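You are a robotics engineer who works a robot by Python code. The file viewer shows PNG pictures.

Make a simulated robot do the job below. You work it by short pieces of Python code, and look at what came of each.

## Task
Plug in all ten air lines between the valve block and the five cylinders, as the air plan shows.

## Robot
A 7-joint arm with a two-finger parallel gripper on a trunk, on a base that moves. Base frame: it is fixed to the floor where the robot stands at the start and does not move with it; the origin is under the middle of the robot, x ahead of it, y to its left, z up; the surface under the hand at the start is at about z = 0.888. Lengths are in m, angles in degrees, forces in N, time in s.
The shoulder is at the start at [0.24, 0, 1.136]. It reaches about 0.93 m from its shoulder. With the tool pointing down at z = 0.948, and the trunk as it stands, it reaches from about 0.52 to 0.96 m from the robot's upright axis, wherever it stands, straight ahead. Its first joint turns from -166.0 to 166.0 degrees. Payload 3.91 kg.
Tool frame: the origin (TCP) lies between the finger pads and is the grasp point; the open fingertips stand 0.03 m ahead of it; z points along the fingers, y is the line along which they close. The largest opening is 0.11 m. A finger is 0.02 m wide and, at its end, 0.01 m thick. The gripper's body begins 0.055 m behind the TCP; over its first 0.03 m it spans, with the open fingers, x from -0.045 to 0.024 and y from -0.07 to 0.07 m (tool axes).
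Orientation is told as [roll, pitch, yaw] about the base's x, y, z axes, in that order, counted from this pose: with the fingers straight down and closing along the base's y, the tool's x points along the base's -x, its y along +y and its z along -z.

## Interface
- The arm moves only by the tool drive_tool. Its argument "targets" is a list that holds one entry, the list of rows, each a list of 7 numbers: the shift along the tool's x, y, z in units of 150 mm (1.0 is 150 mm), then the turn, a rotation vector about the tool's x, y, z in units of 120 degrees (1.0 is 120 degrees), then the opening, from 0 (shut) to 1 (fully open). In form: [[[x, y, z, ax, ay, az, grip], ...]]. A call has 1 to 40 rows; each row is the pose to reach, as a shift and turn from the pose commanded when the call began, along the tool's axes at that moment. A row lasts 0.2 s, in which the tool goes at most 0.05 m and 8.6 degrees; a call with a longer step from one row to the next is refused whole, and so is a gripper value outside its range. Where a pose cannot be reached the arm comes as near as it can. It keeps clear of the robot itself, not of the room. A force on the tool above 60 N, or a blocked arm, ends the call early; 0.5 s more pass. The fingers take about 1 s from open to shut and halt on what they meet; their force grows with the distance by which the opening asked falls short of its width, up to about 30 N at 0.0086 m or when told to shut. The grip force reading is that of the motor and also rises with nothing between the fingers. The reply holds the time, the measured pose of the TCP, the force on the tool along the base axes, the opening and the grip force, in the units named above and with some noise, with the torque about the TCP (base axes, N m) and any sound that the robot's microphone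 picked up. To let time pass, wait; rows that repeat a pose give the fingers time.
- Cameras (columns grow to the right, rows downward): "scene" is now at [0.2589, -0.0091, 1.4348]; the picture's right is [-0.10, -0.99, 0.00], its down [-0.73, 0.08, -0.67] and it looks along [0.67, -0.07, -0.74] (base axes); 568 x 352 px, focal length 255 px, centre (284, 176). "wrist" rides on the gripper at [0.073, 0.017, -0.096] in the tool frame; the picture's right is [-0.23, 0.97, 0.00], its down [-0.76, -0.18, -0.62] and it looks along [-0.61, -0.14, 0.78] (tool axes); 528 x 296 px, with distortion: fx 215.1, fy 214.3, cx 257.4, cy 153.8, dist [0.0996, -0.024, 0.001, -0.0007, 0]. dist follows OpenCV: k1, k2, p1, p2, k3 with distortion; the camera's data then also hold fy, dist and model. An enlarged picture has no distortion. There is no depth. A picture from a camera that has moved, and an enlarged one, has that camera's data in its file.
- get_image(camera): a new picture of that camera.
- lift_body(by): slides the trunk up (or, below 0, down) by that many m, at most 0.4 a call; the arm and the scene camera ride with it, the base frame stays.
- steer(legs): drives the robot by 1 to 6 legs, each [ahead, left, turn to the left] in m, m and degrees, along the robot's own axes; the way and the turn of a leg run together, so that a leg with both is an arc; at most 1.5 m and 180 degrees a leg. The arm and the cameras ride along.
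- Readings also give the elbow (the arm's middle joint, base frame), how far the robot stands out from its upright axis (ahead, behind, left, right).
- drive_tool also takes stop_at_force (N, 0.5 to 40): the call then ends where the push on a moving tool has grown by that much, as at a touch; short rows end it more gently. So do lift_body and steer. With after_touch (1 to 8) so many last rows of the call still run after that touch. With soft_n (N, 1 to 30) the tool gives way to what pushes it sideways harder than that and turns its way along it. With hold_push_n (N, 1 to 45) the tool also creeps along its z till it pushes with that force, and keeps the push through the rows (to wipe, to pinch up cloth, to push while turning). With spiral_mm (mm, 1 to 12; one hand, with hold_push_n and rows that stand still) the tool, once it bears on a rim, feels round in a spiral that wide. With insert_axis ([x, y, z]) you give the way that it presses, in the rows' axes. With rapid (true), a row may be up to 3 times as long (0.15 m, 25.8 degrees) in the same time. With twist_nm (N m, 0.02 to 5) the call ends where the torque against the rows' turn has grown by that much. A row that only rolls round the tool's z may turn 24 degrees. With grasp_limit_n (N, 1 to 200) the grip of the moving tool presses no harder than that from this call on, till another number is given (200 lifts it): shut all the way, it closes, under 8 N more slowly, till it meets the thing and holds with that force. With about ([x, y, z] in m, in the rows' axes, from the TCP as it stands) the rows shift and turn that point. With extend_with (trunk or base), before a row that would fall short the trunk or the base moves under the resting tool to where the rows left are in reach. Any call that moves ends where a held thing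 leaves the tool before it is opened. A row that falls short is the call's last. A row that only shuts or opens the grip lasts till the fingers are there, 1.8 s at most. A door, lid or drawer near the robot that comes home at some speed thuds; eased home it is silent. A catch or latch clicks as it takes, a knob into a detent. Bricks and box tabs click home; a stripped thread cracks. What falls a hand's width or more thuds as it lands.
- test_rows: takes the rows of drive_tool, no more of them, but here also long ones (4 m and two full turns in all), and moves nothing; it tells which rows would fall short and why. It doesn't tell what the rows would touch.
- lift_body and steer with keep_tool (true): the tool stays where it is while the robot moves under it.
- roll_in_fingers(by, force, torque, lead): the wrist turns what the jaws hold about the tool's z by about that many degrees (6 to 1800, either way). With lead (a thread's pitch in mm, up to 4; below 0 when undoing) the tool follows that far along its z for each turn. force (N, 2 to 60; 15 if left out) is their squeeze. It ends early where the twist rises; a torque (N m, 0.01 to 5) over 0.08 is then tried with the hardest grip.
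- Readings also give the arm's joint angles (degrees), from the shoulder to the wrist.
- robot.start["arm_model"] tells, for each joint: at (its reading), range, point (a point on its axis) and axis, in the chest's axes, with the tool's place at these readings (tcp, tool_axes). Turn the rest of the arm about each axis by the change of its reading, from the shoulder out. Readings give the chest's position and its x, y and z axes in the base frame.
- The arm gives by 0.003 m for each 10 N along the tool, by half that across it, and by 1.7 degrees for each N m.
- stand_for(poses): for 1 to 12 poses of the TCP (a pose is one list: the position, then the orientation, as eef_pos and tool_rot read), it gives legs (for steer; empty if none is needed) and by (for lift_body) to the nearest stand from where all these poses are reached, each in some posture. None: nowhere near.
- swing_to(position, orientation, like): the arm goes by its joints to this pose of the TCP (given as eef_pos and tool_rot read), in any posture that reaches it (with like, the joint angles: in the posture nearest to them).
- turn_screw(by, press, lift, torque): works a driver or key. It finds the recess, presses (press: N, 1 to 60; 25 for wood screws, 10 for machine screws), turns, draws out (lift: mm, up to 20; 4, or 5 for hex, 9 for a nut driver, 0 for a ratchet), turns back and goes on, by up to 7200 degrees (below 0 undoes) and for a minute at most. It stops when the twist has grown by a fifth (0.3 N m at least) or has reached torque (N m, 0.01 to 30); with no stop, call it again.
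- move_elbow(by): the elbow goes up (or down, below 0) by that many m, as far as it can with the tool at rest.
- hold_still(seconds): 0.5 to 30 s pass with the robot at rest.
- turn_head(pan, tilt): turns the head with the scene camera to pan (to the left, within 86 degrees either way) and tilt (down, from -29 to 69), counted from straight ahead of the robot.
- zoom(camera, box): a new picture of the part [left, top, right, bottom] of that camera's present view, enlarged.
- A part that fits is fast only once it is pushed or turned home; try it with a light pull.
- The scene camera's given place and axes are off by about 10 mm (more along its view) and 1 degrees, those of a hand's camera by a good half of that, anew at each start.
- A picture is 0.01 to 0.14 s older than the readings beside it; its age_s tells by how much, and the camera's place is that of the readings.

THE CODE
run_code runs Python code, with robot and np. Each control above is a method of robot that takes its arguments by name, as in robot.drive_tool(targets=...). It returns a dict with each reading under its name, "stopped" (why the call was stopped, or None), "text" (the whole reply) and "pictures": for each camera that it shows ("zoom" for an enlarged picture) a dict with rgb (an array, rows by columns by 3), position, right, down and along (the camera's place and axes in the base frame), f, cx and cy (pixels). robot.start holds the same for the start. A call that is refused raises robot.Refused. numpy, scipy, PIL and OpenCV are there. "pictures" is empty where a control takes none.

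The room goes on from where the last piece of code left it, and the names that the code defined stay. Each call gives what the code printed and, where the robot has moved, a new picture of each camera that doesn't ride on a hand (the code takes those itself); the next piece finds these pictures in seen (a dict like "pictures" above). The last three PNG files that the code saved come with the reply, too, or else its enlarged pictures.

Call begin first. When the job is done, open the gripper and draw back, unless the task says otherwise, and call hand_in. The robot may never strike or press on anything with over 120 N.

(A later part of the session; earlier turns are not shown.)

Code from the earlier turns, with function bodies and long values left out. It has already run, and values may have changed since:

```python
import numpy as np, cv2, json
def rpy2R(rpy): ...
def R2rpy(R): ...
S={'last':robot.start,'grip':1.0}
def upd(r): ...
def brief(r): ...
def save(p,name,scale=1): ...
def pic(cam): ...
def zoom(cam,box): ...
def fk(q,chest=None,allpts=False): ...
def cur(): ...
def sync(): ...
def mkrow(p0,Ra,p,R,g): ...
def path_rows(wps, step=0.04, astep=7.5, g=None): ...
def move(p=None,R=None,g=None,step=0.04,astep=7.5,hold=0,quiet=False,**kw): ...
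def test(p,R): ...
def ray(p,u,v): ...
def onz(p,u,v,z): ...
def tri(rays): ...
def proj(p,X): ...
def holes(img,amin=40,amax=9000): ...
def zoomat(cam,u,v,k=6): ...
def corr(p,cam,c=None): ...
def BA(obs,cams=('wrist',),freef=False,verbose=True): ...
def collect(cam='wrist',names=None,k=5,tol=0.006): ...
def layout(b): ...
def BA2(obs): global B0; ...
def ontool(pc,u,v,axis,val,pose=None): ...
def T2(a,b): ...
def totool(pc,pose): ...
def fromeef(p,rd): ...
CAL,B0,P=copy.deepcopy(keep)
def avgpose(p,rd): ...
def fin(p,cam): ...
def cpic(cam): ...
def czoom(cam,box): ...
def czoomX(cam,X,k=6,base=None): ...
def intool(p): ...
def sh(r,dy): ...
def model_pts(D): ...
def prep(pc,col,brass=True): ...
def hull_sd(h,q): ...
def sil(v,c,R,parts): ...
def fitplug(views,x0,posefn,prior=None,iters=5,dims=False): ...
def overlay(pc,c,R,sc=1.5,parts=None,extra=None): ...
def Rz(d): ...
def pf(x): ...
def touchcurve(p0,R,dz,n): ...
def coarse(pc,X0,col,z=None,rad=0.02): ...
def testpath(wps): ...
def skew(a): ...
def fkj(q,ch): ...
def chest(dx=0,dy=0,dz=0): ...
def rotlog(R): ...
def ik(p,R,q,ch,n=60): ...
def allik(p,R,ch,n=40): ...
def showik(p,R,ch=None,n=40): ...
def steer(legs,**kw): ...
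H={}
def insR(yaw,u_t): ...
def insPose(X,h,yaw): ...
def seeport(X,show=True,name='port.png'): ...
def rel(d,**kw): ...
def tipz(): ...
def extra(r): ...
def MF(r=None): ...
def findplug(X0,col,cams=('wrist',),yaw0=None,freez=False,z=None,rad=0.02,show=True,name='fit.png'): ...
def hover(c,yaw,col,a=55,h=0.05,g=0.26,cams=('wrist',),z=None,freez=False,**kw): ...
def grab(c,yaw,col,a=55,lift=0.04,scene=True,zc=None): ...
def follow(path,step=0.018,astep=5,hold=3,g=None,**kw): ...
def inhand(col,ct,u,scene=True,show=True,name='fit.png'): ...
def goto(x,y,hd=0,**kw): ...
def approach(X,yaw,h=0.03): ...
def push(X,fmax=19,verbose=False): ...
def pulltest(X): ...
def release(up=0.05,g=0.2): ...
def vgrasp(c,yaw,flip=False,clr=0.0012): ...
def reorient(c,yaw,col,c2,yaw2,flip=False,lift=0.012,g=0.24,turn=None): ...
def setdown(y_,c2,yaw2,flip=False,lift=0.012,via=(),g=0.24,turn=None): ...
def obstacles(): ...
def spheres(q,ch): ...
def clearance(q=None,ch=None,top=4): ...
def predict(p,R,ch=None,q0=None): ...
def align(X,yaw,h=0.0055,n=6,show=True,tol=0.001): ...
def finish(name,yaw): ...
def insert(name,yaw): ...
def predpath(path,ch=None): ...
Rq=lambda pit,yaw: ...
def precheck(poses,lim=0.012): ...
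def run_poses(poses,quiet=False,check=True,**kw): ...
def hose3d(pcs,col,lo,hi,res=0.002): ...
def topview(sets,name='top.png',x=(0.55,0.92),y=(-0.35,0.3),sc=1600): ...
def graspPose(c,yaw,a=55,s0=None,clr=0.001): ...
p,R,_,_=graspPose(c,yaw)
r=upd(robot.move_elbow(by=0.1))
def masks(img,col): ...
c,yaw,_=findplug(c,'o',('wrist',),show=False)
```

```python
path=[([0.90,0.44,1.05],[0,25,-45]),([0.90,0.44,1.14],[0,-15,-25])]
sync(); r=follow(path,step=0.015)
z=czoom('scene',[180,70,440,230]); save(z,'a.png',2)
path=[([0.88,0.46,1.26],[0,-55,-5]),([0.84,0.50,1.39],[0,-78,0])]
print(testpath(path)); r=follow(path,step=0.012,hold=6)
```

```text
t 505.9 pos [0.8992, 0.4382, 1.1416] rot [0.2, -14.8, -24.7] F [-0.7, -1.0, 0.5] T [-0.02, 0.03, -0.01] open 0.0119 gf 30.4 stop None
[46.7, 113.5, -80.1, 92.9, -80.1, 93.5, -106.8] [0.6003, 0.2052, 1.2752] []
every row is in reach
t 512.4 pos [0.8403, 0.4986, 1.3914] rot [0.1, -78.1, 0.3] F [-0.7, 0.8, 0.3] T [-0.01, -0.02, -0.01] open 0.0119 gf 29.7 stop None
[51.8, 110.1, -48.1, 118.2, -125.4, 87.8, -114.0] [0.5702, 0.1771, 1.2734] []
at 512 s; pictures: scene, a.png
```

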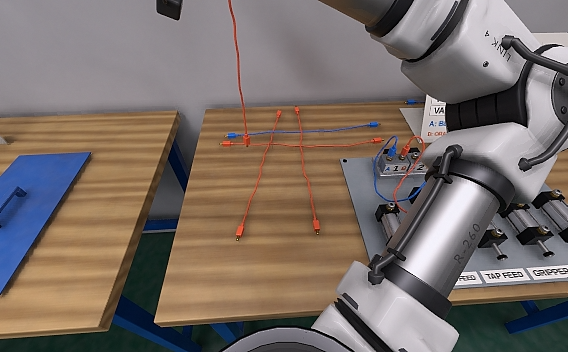

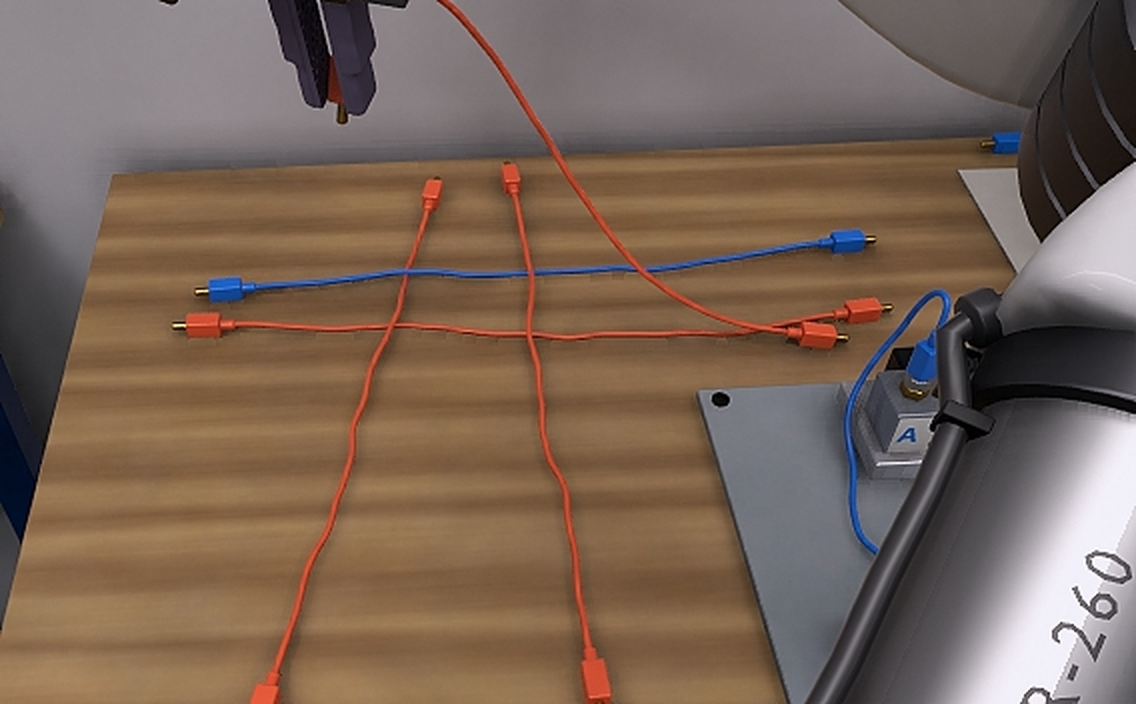

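```python
r=goto(-0.10,0.15)
sync(); r=follow([([0.54,0.60,1.34],[0,-70,10])],step=0.015,hold=10)
r=follow([([0.54,0.60,1.30],[0,-66,10]),([0.545,0.44,1.235],[0,-58,10])],step=0.012,hold=1)
z=czoom('scene',[40,90,300,270]); save(z,'a.png',2)
r=follow([([0.56,0.30,1.15],[0,-45,15]),([0.585,0.16,1.06],[0,-35,20])],step=0.012)
r=approach(P['c1f'],20); print(clearance())
z=czoom('scene',[40,90,300,270]); save(z,'b.png',2)
save(cpic('wrist'),'w.png',2)
```

```text
t 517.0 pos [0.6344, 0.2256, 1.3922] rot [0.1, -78.1, 0.2] F [0.8, 0.8, -0.4] T [0.01, -0.01, 0.04] open 0.0119 gf 29.9 stop None
[-0.0975, 0.1531, 0.1] [0.0403, 0.1522, 1.126]
t 524.4 pos [0.5399, 0.6017, 1.3393] rot [-0.5, -70.1, 10.4] F [0.3, 0.5, -0.7] T [0.05, 0.04, 0.0] open 0.0119 gf 30.5 stop None
[-9.0, 118.1, -72.3, 93.8, -132.5, 104.7, -99.6] [0.4419, 0.2316, 1.3055] []
t 529.0 pos [0.5442, 0.4404, 1.2339] rot [-0.5, -57.6, 10.4] F [0.2, -0.6, 0.0] T [-0.03, 0.05, -0.02] open 0.0119 gf 30.0 stop None
[18.9, 108.5, -63.0, 122.2, -118.9, 105.0, -94.2] [0.4718, 0.0719, 1.2562] []
t 535.4 pos [0.5846, 0.1615, 1.0572] rot [0.0, -35.0, 20.0] F [0.6, -0.2, -0.3] T [-0.03, -0.02, 0.01] open 0.0119 gf 29.7 stop None
[67.3, 82.7, -66.0, 132.8, -103.1, 87.0, -138.3] [0.3084, -0.1661, 1.0834] []
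t 536.9 pos [0.5907, 0.1484, 1.0148] rot [0.2, -31.6, 20.1] F [-0.4, -0.6, -0.6] T [0.0, 0.01, 0.01] open 0.0119 gf 30.4 stop None
[69.2, 80.1, -71.9, 131.6, -105.7, 85.5, -141.3] [0.3005, -0.1718, 1.0644]
[(('body', 'arcs'), 0.055), (('body', 'plugs'), 0.08), (('box', 'arcs'), 0.104), (('flange', 'arcs'), 0.113)]
at 537 s; pictures: scene, a.png, b.png, w.png
```

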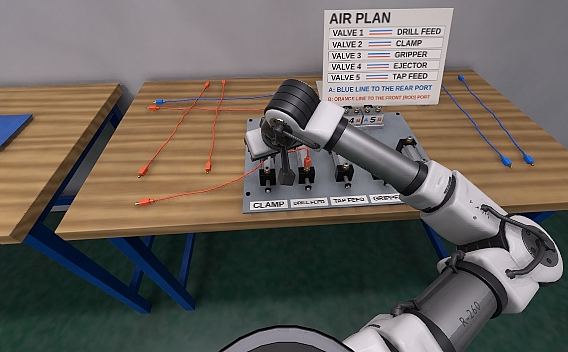

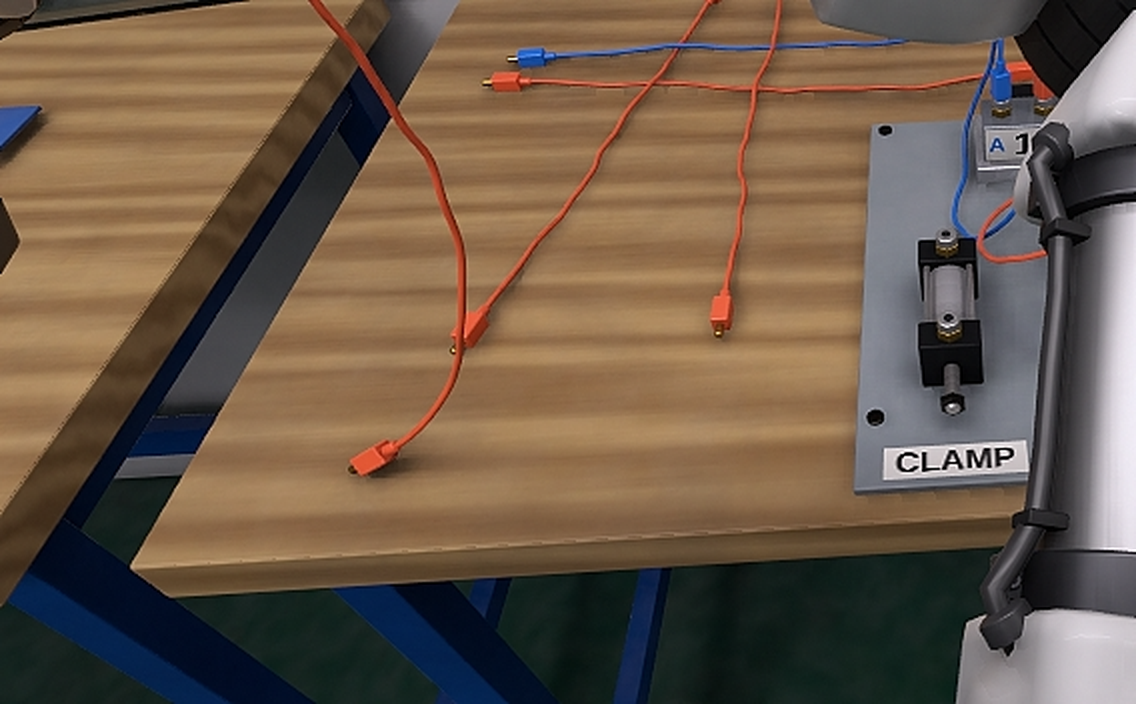

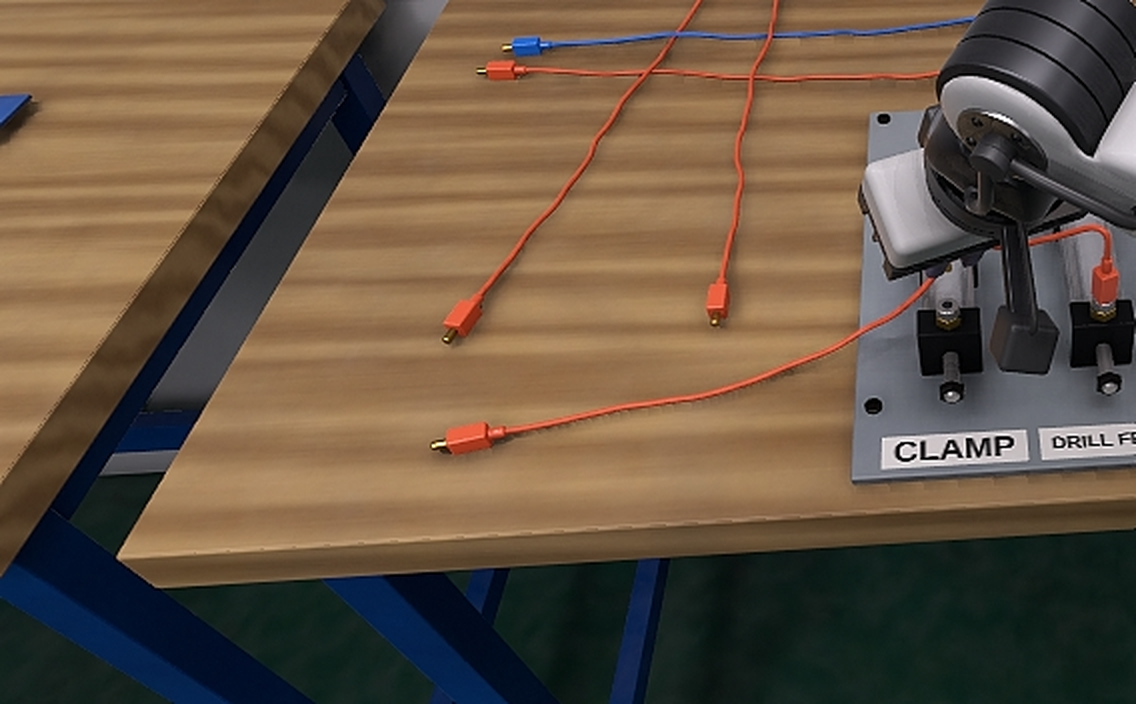

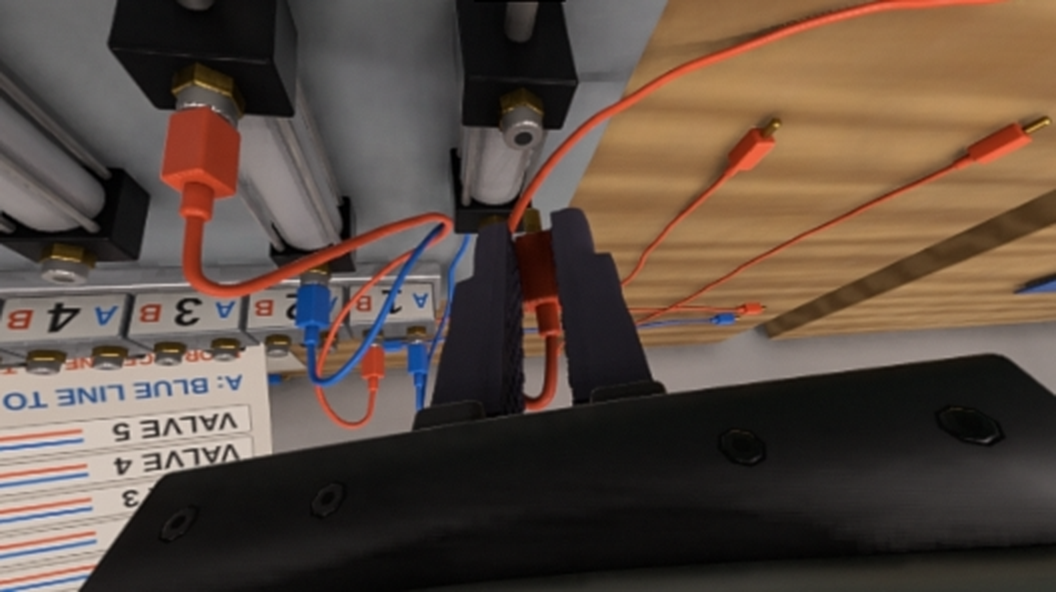

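```python
print(H)
c_t,u_t,q=inhand('o',H['c']*[1,0,1],H['u'],scene=False)
H.update(c=c_t,u=u_t)
ok=insert('c1f',20)
if ok:
    release(); save(cpic('wrist'),'w.png',2)
```

```text
{'c': array([-0.00751571,  0.00062754,  0.02338502]), 'u': array([ 0.5239284 , -0.00529914,  0.85174583]), 'col': 'o', 'ct': array([-0.0079528 ,  0.        ,  0.02368344]), 'ut': array([0.57357644, 0.        , 0.81915204])}
inhand d [-0.3  0.7 -0.1] ang [ 0.2  0.7 -0.4] (0.02, 0.89, 91)
tip-port (along,lat,up) mm [-0.9 -1.3 31.3] elev 41
seen-port (along,lat) mm -0.5 0.0 axes [12.5 18. ]
tip-port (along,lat,up) mm [0.  0.5 6. ] elev 34
seen-port (along,lat) mm -1.1 0.5 axes [10.9 19.2]
  err mm [-0.5 -0.2 -0.5] ang 0.32
   -10.8 [ 0.7  -0.83  8.96] ['heard: snap']
push [(4.4, -0.2), (2.5, -0.2), (0.2, 0.2), (-0.2, 1.0), (-3.4, 3.0), (-5.9, 3.2), (-5.4, 6.1), (-5.8, 8.0), (-6.3, 11.0), (-10.8, 9.0), (-10.4, 10.2), (-10.5, 14.6), (-10.3, 17.2), (-10.3, 21.9)] snap True F [ 2.56 -0.27 21.89] tip [ -0.6   0.1 -10.3]
tip-port (along,lat,up) mm [ -0.6   0.3 -10.3] elev 27
hole not seen
pull True [-0.52 -0.51 -2.64] moved 0.1 []
t 558.3 pos [0.548, 0.1325, 1.0421] rot [0.5, -32.4, 19.5] F [-0.2, 0.1, 0.3] T [-0.02, 0.0, 0.01] open 0.0217 gf 0.1 stop None
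at 558 s; pictures: scene, fit.png, port.png, w.png
```

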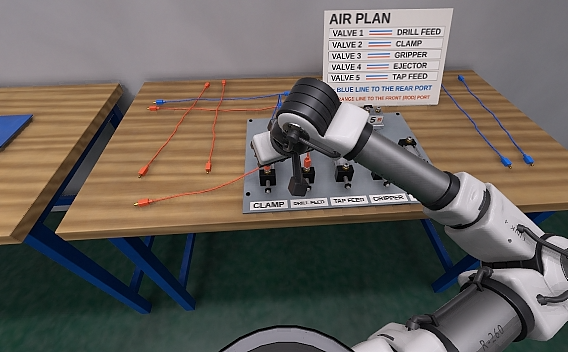

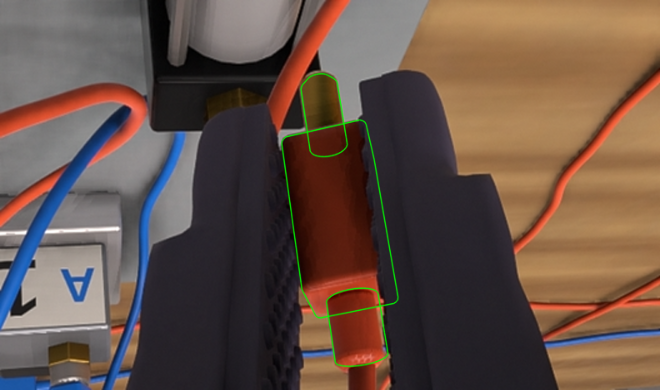

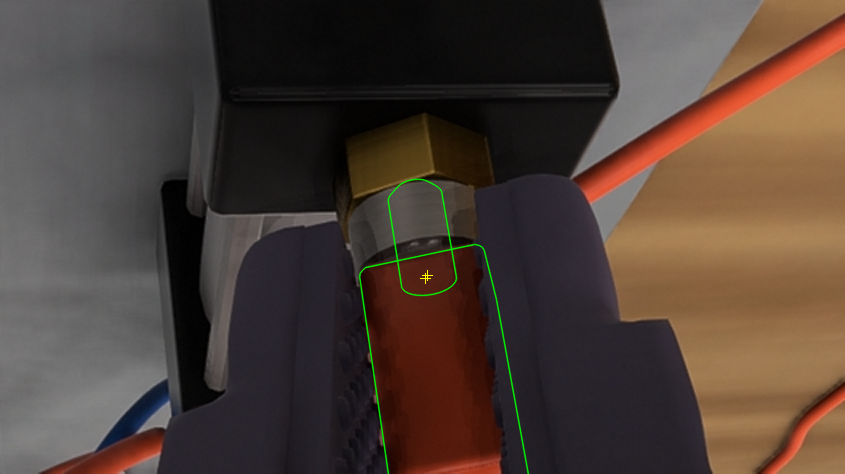

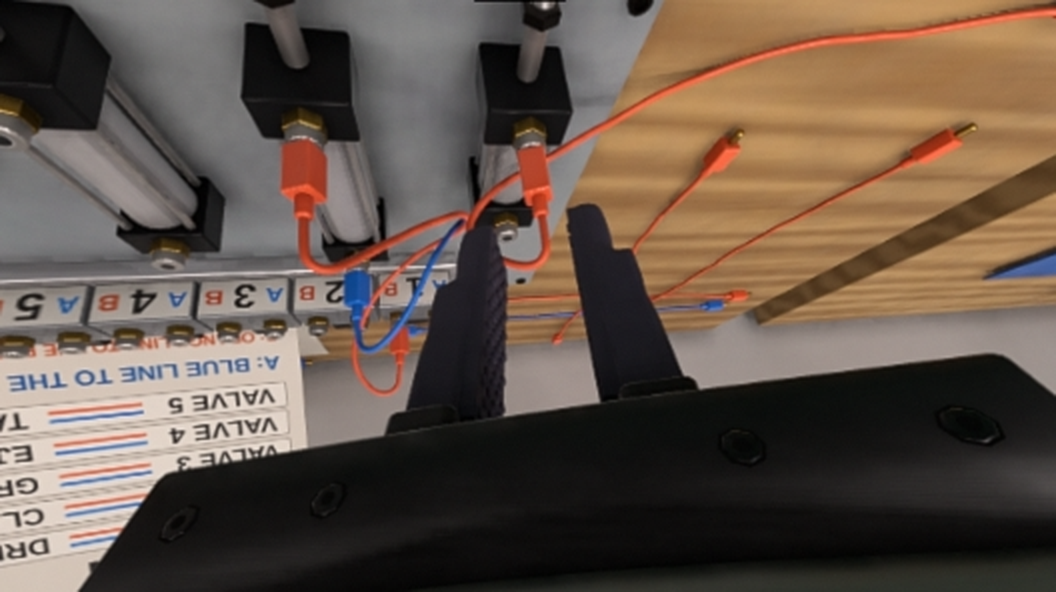

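```python
sync(); r=follow([([0.56,0.22,1.15],[0,-10,5]),([0.57,0.28,1.15],[0,20,-5])],step=0.03,g=0.26)
r=goto(-0.03,-0.65)
b=cpic('scene'); c,yaw,_=findplug([0.624,-0.522],'b',('scene',),rad=0.02,yaw0=174,show=False)
c,yaw=hover(c,yaw,'b',step=0.03); predict(*graspPose(c,yaw)[:2])
```

```text
t 561.6 pos [0.571, 0.2808, 1.1493] rot [0.2, 20.3, -4.9] F [0.9, -0.3, -0.9] T [0.01, -0.01, -0.01] open 0.0289 gf 0.0 stop None
[34.1, 109.4, -75.3, 89.1, -50.4, 111.7, -108.9] [0.4385, -0.0057, 1.2427] []
t 568.3 pos [0.6298, -0.5328, 1.1486] rot [0.1, 20.3, -6.0] F [0.4, 0.1, 0.2] T [0.03, 0.01, -0.01] open 0.0289 gf 0.0 stop None
[-0.0426, -0.6507, -1.0] [0.0994, -0.651, 1.1135]
plug [ 623.5 -518.5  885.1  176.3   -0.8   -0.5] (0.078, 0.96, 202)
t 570.3 pos [0.6416, -0.52, 0.9541] rot [0.1, 55.1, -3.7] F [1.3, -0.8, -0.6] T [0.01, 0.01, 0.03] open 0.0289 gf 0.1 stop None
[22.4, 95.5, -104.2, 72.2, -36.5, 113.0, -124.5] [0.5409, -0.7635, 1.1411]
plug [ 622.9 -518.4  884.6  175.5    0.3    0.2] (0.041, 0.96, 202)
  predict True [  22.   92. -107.   71.  -40.  110. -127.] [ 0.54 -0.76  1.11] [(('body', 'table'), 0.041), (('flange', 'table'), 0.057), (('wrist', 'table'), 0.075), (('wrist', 'card'), 0.1)]
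at 570 s; pictures: scene, fit.png
```

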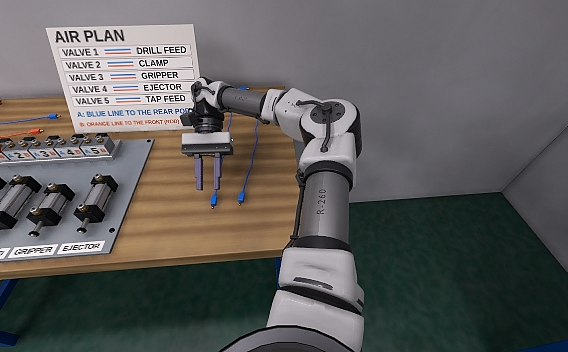

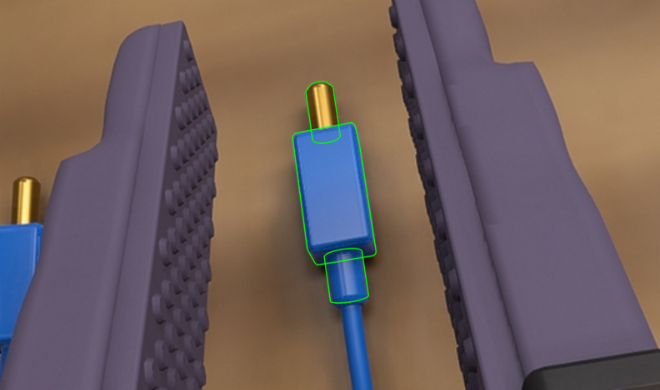

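```python
ok=grab(c,yaw,'b')
r=upd(robot.lift_body(by=0.045)); sync(); brief(r); print(r['chest position'])
path=[([0.67,-0.53,1.08],[0,20,0]),([0.72,-0.54,1.19],[0,-30,0]),([0.72,-0.54,1.31],[0,-60,0]),([0.70,-0.54,1.42],[0,-80,0]),([0.68,-0.52,1.50],[0,-88,0])]
print(testpath(path)); r=follow(path,step=0.015,hold=8)
```

```text
t 572.9 pos [0.6396, -0.5199, 0.905] rot [0.0, 54.6, -4.8] F [-0.3, -0.9, 0.7] T [-0.02, 0.01, 0.0] open 0.0289 gf 0.6 stop None
  at [-0.1 -0.2 -0.6]
t 574.3 pos [0.6396, -0.5199, 0.9049] rot [0.0, 54.6, -4.8] F [-0.2, -1.2, 0.4] T [-0.01, -0.02, 0.0] open 0.0118 gf 30.2 stop None
t 575.4 pos [0.6398, -0.5197, 0.9454] rot [0.0, 54.6, -4.8] F [-0.2, -0.8, -0.3] T [0.04, -0.03, 0.02] open 0.0118 gf 29.5 stop None
  scene says [-0.5  0.4 -0.5] (0.102, 0.85, 92)
inhand d [1.1 0.7 0.4] ang [-0.   0.2 -0.8] (0.021, 0.98, 85)
t 576.5 pos [0.6389, -0.5198, 0.9891] rot [0.0, 54.6, -4.8] F [0.1, -0.1, -0.8] T [0.0, -0.03, -0.02] open 0.0118 gf 30.4 stop None
[0.0991, -0.6531, 1.1569]
every row is in reach
t 586.5 pos [0.6801, -0.5185, 1.5002] rot [-3.5, -87.9, 3.7] F [-0.8, -1.0, -0.7] T [0.02, 0.03, -0.02] open 0.0118 gf 30.1 stop None
[38.5, 115.0, -46.9, 111.3, -135.7, 92.2, -115.2] [0.4565, -0.8362, 1.332] []
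at 587 s; pictures: scene, fit.png
```

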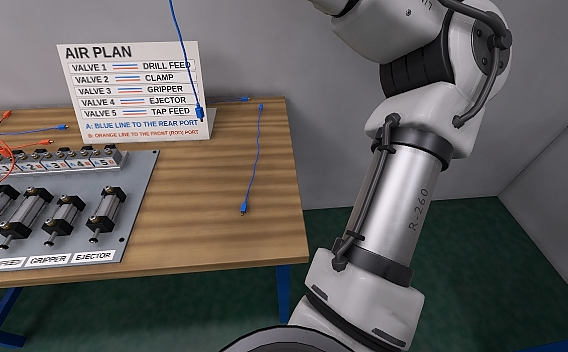

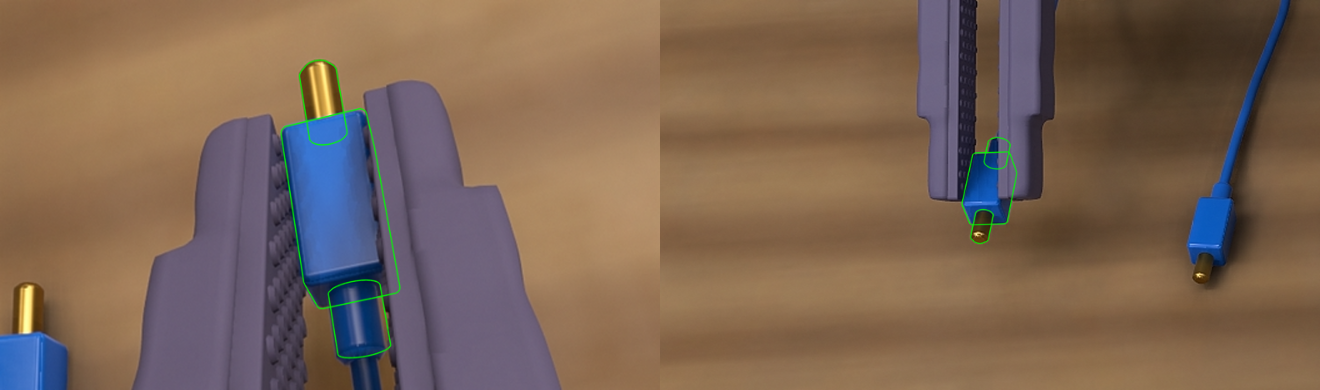

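```python
r=goto(-0.03,0.12)
sync(); path=[([0.88,0.27,1.40],[0,-75,0]),([0.89,0.27,1.32],[0,-66,0])]
print(testpath(path)); r=follow(path,step=0.012,hold=10)
b=cpic('scene'); z=czoom('scene',[120,60,340,220]); save(z,'a.png',2)
r=follow([([0.885,0.27,1.30],[0,-64,0]),([0.74,0.27,1.235],[0,-55,-10])],step=0.012,hold=1)
z=czoom('scene',[120,60,340,220]); save(z,'b.png',2)
```

```text
t 593.5 pos [0.6965, 0.264, 1.5008] rot [-4.1, -87.9, 4.8] F [0.8, 0.4, -0.3] T [0.01, 0.0, -0.02] open 0.0118 gf 29.9 stop None
[-0.0231, 0.126, -1.1] [0.1157, 0.1241, 1.1591]
every row is in reach
t 600.8 pos [0.8903, 0.2689, 1.3203] rot [0.4, -65.9, -0.5] F [0.1, 0.2, 0.1] T [0.01, 0.03, 0.02] open 0.0117 gf 29.9 stop None
[28.0, 103.1, -66.4, 88.7, -134.2, 79.4, -121.4] [0.5339, -0.0138, 1.2529] []
t 605.0 pos [0.7412, 0.2691, 1.236] rot [0.3, -55.0, -10.6] F [-0.5, 0.0, -0.1] T [0.01, 0.04, 0.01] open 0.0118 gf 30.2 stop None
[34.2, 104.6, -68.4, 115.5, -123.4, 101.9, -96.5] [0.5178, -0.0481, 1.2669] []
at 605 s; pictures: scene, a.png, b.png
```

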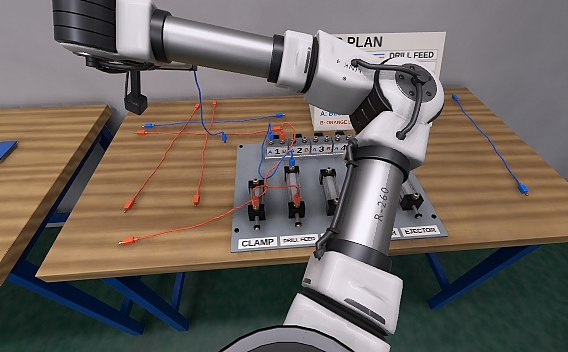

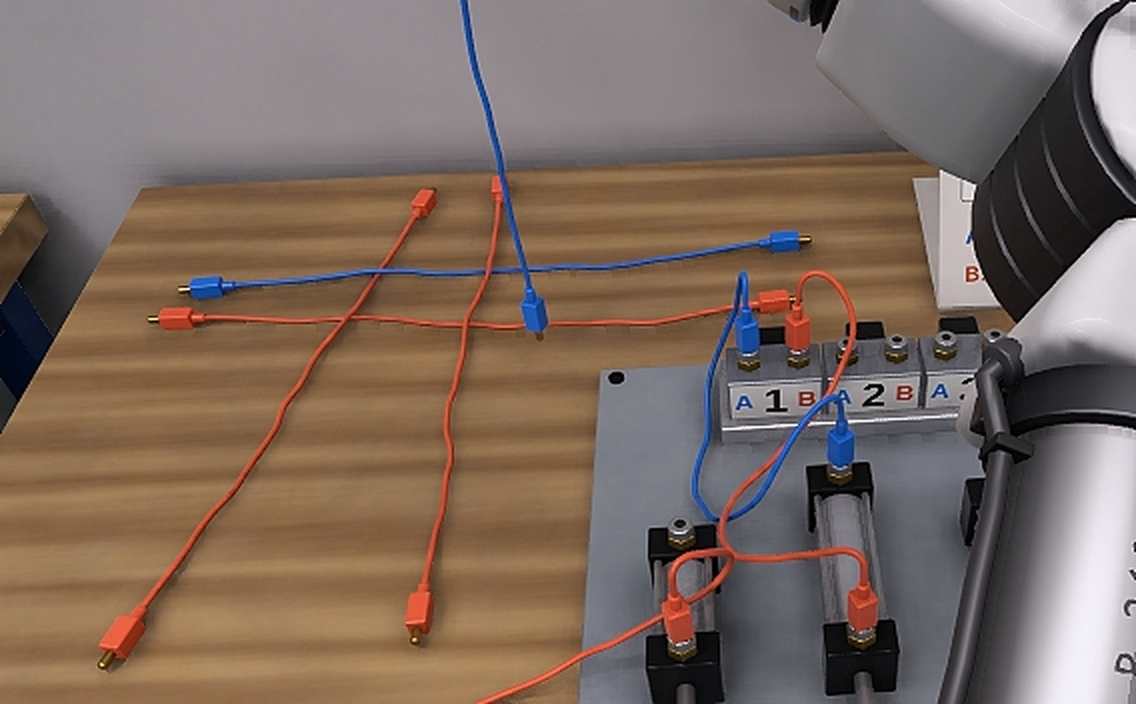

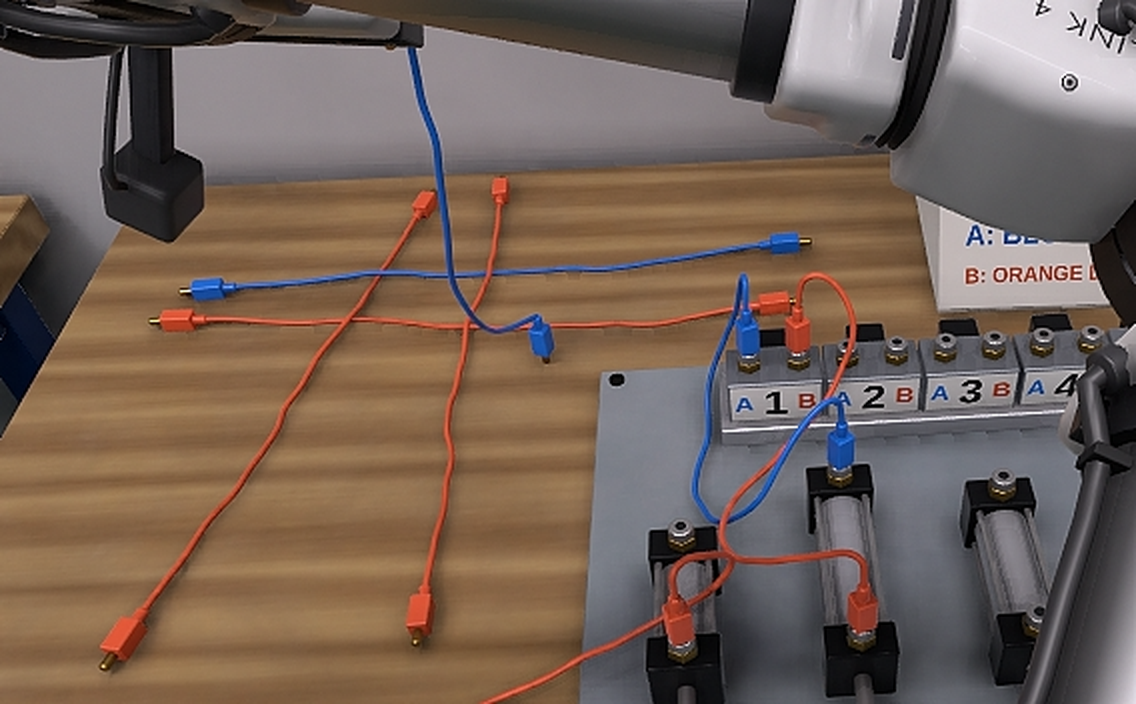

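```python
r=follow([([0.62,0.27,1.20],[0,-50,-20])],step=0.012,hold=2)
z=czoom('scene',[150,90,300,200]); save(z,'a.png',2)
r=follow([([0.56,0.27,1.16],[0,-45,-30])],step=0.012,hold=2)
z=czoom('scene',[150,90,300,200]); save(z,'b.png',2)
save(cpic('wrist'),'w.png',2)
```

```text
t 608.8 pos [0.6209, 0.2673, 1.1999] rot [0.0, -50.2, -20.2] F [0.8, -0.2, 0.6] T [-0.01, 0.01, -0.02] open 0.0117 gf 30.3 stop None
[35.4, 115.3, -69.4, 130.0, -103.9, 110.2, -69.5] [0.4936, -0.0389, 1.3249] []
t 610.6 pos [0.5598, 0.268, 1.1589] rot [-0.2, -45.3, -30.1] F [0.1, -0.5, -0.2] T [0.01, 0.01, 0.04] open 0.0118 gf 30.2 stop None
[30.2, 116.3, -72.1, 134.9, -91.9, 115.5, -49.1] [0.5066, -0.0099, 1.3291] []
at 611 s; pictures: scene, a.png, b.png, w.png
```

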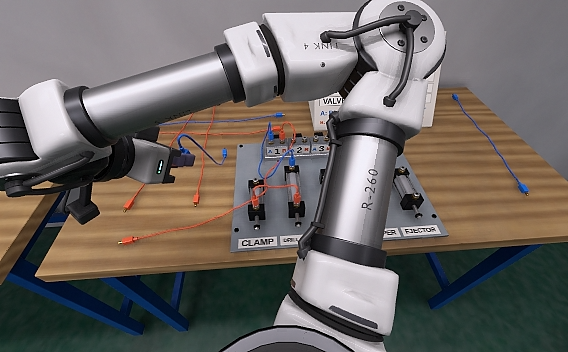

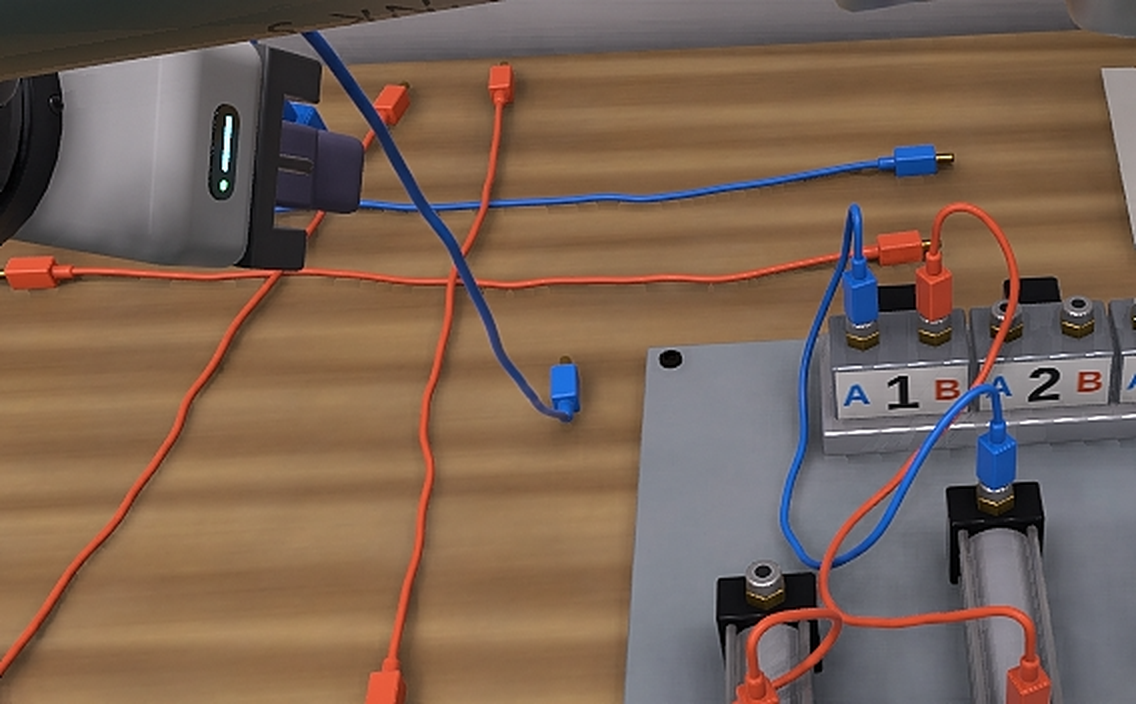

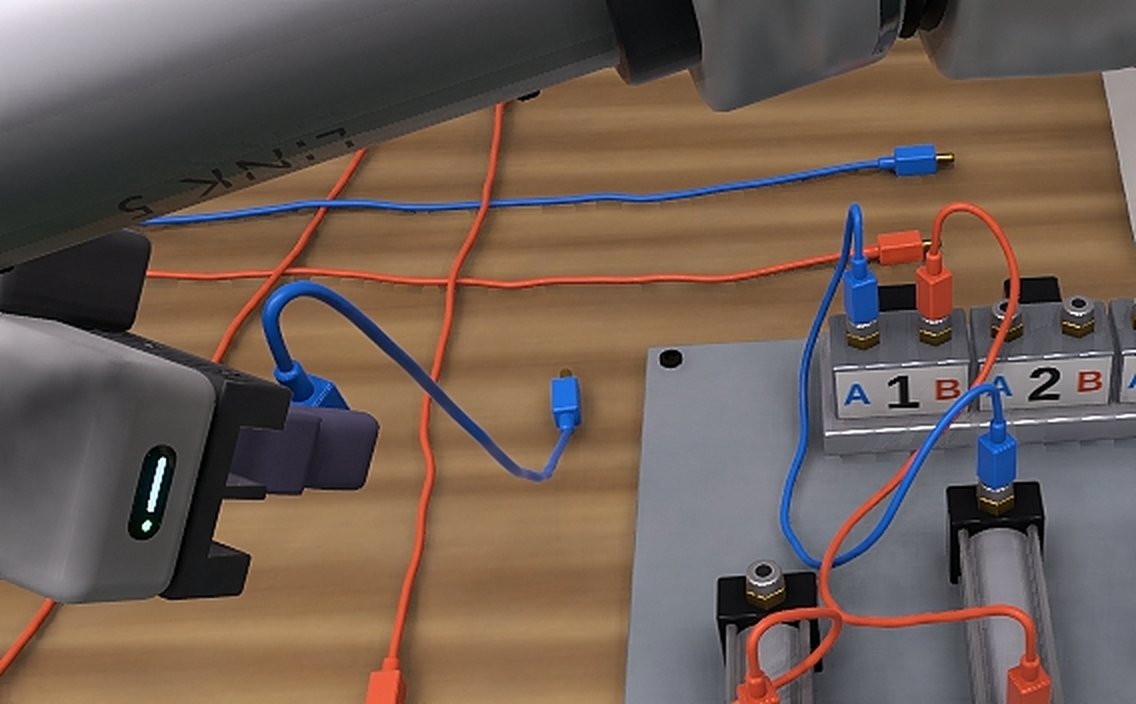

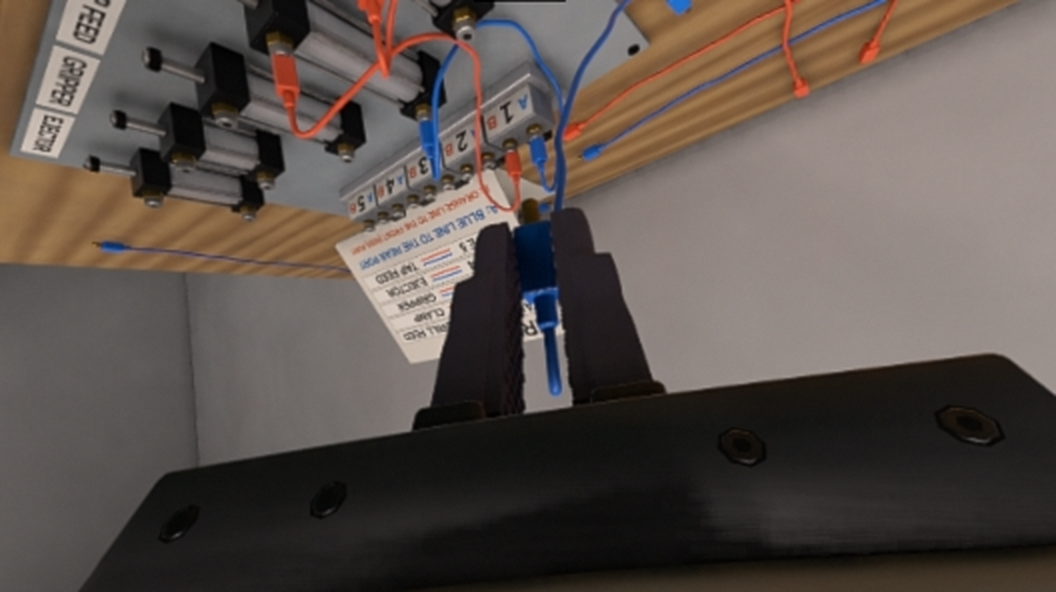

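```python
path=[([0.58,0.27,1.09],[0,-38,-45]),([0.65,0.21,1.055],[0,-35,-65]),insPose(P['c1r'],0.03,-70)]
predpath(path+[insPose(P['c1r'],-0.012,-70)])
sync(); r=follow(path,step=0.012,astep=4); print(clearance())
z=czoom('scene',[150,110,320,230]); save(z,'a.png',2)
save(cpic('wrist'),'w.png',2)
```

```text
predict True [ 26. 111. -84. 129. -91. 113. -37.] [0.53 0.   1.29] [(('body', 'arcs'), 0.173), (('box', 'arcs'), 0.187), (('body', 'plugs'), 0.194), (('box', 'plugs'), 0.209)]
  predict True [ 32. 107. -90. 117. -94. 112. -34.] [ 0.52 -0.03  1.26] [(('body', 'arcs'), 0.101), (('box', 'arcs'), 0.125), (('body', 'plugs'), 0.126), (('box', 'plugs'), 0.15)]
  predict True [ 35. 104. -96. 114. -99. 108. -35.] [ 0.52 -0.05  1.24] [(('body', 'arcs'), 0.049), (('body', 'plugs'), 0.075), (('box', 'arcs'), 0.09), (('flange', 'arcs'), 0.105)]
  predict True [  34.  101. -100.  114. -103.  106.  -33.] [ 0.53 -0.05  1.22] [(('body', 'arcs'), 0.019), (('body', 'plugs'), 0.038), (('box', 'arcs'), 0.063), (('body', 'cyl'), 0.069)]
t 615.5 pos [0.6803, 0.1761, 1.0168] rot [1.2, -34.6, -70.6] F [-0.4, 0.8, 0.5] T [0.01, -0.01, 0.01] open 0.0118 gf 29.8 stop None
[34.7, 107.7, -97.8, 113.7, -96.6, 104.4, -34.4] [0.5146, -0.0519, 1.2647] []
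[(('body', 'arcs'), 0.049), (('body', 'plugs'), 0.075), (('box', 'arcs'), 0.09), (('flange', 'arcs'), 0.105)]
at 616 s; pictures: scene, a.png, w.png
```

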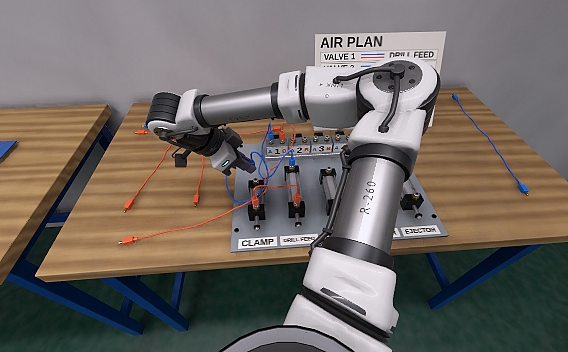

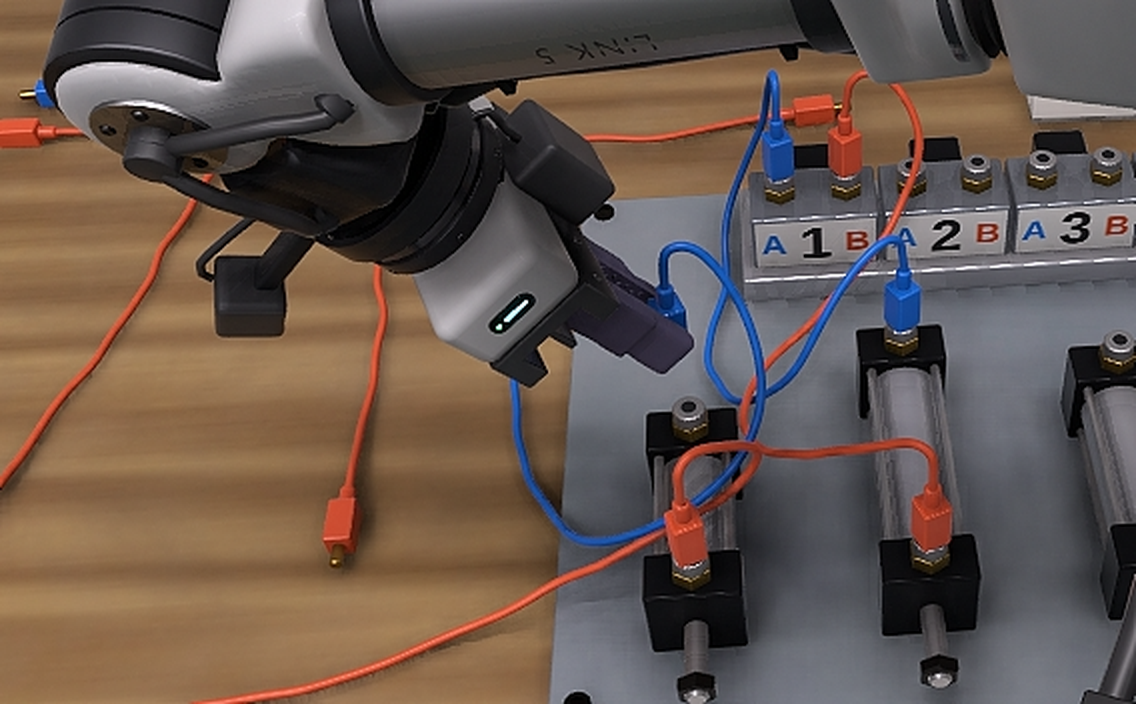

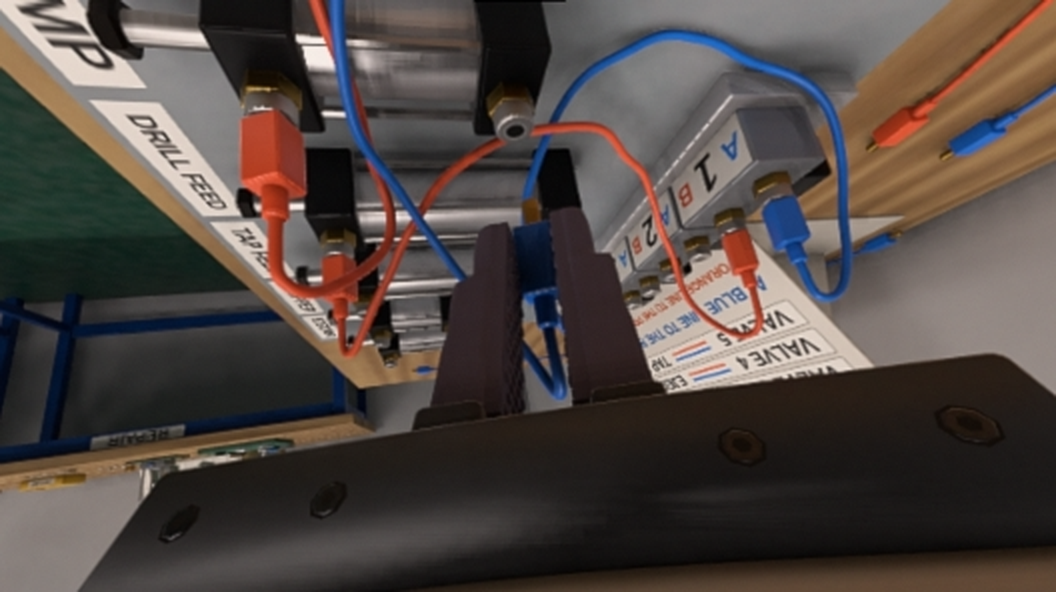

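```python
ok=insert('c1r',-70)
if ok:
    release(); save(cpic('wrist'),'w.png',2)
    sync(); r=follow([([0.66,0.36,1.10],[0,-10,-80])],step=0.025)
    z=czoom('scene',[150,110,320,230]); save(z,'a.png',2)
```

```text
tip-port (along,lat,up) mm [-3.6  0.5 31.1] elev 39
seen-port (along,lat) mm -0.9 0.2 axes [12.3 18.7]
tip-port (along,lat,up) mm [ 1.4 -0.1  4.7] elev 32
seen-port (along,lat) mm 1.0 1.1 axes [10.7 20.4]
  err mm [0.9 1.1 0.8] ang 0.64
tip-port (along,lat,up) mm [ 0.3 -1.7  4.7] elev 31
seen-port (along,lat) mm 0.1 -1.1 axes [10.5 20. ]
  err mm [0.5 0.4 0.8] ang 0.57
   -11.4 [-2.15 -0.84  9.17] ['heard: snap']
push [(3.9, -0.3), (0.7, -0.3), (-0.6, 0.2), (-2.3, 2.3), (-2.8, 2.9), (-4.0, 3.5), (-5.3, 6.6), (-6.8, 9.1), (-8.3, 11.9), (-11.4, 9.2), (-11.7, 12.6), (-11.7, 16.2), (-11.7, 20.7)] snap True F [-1.91 -1.69 20.7 ] tip [  1.2  -1.5 -11.7]
tip-port (along,lat,up) mm [  1.7   0.8 -11.7] elev 25
hole not seen
pull True [ 0.51  0.33 -3.44] moved -0.1 []
t 636.5 pos [0.6645, 0.2149, 1.0451] rot [0.5, -35.3, -70.3] F [-0.5, 0.1, 0.1] T [0.05, 0.05, 0.04] open 0.0217 gf 0.0 stop None
t 638.6 pos [0.6596, 0.36, 1.1006] rot [0.0, -10.3, -79.7] F [-1.3, -0.2, -0.6] T [-0.02, -0.01, 0.0] open 0.0217 gf 0.0 stop None
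[17.3, 107.4, -84.6, 95.7, -75.9, 103.0, -21.7] [0.5529, 0.0474, 1.2695] []
at 639 s; pictures: scene, port.png, w.png, a.png
```

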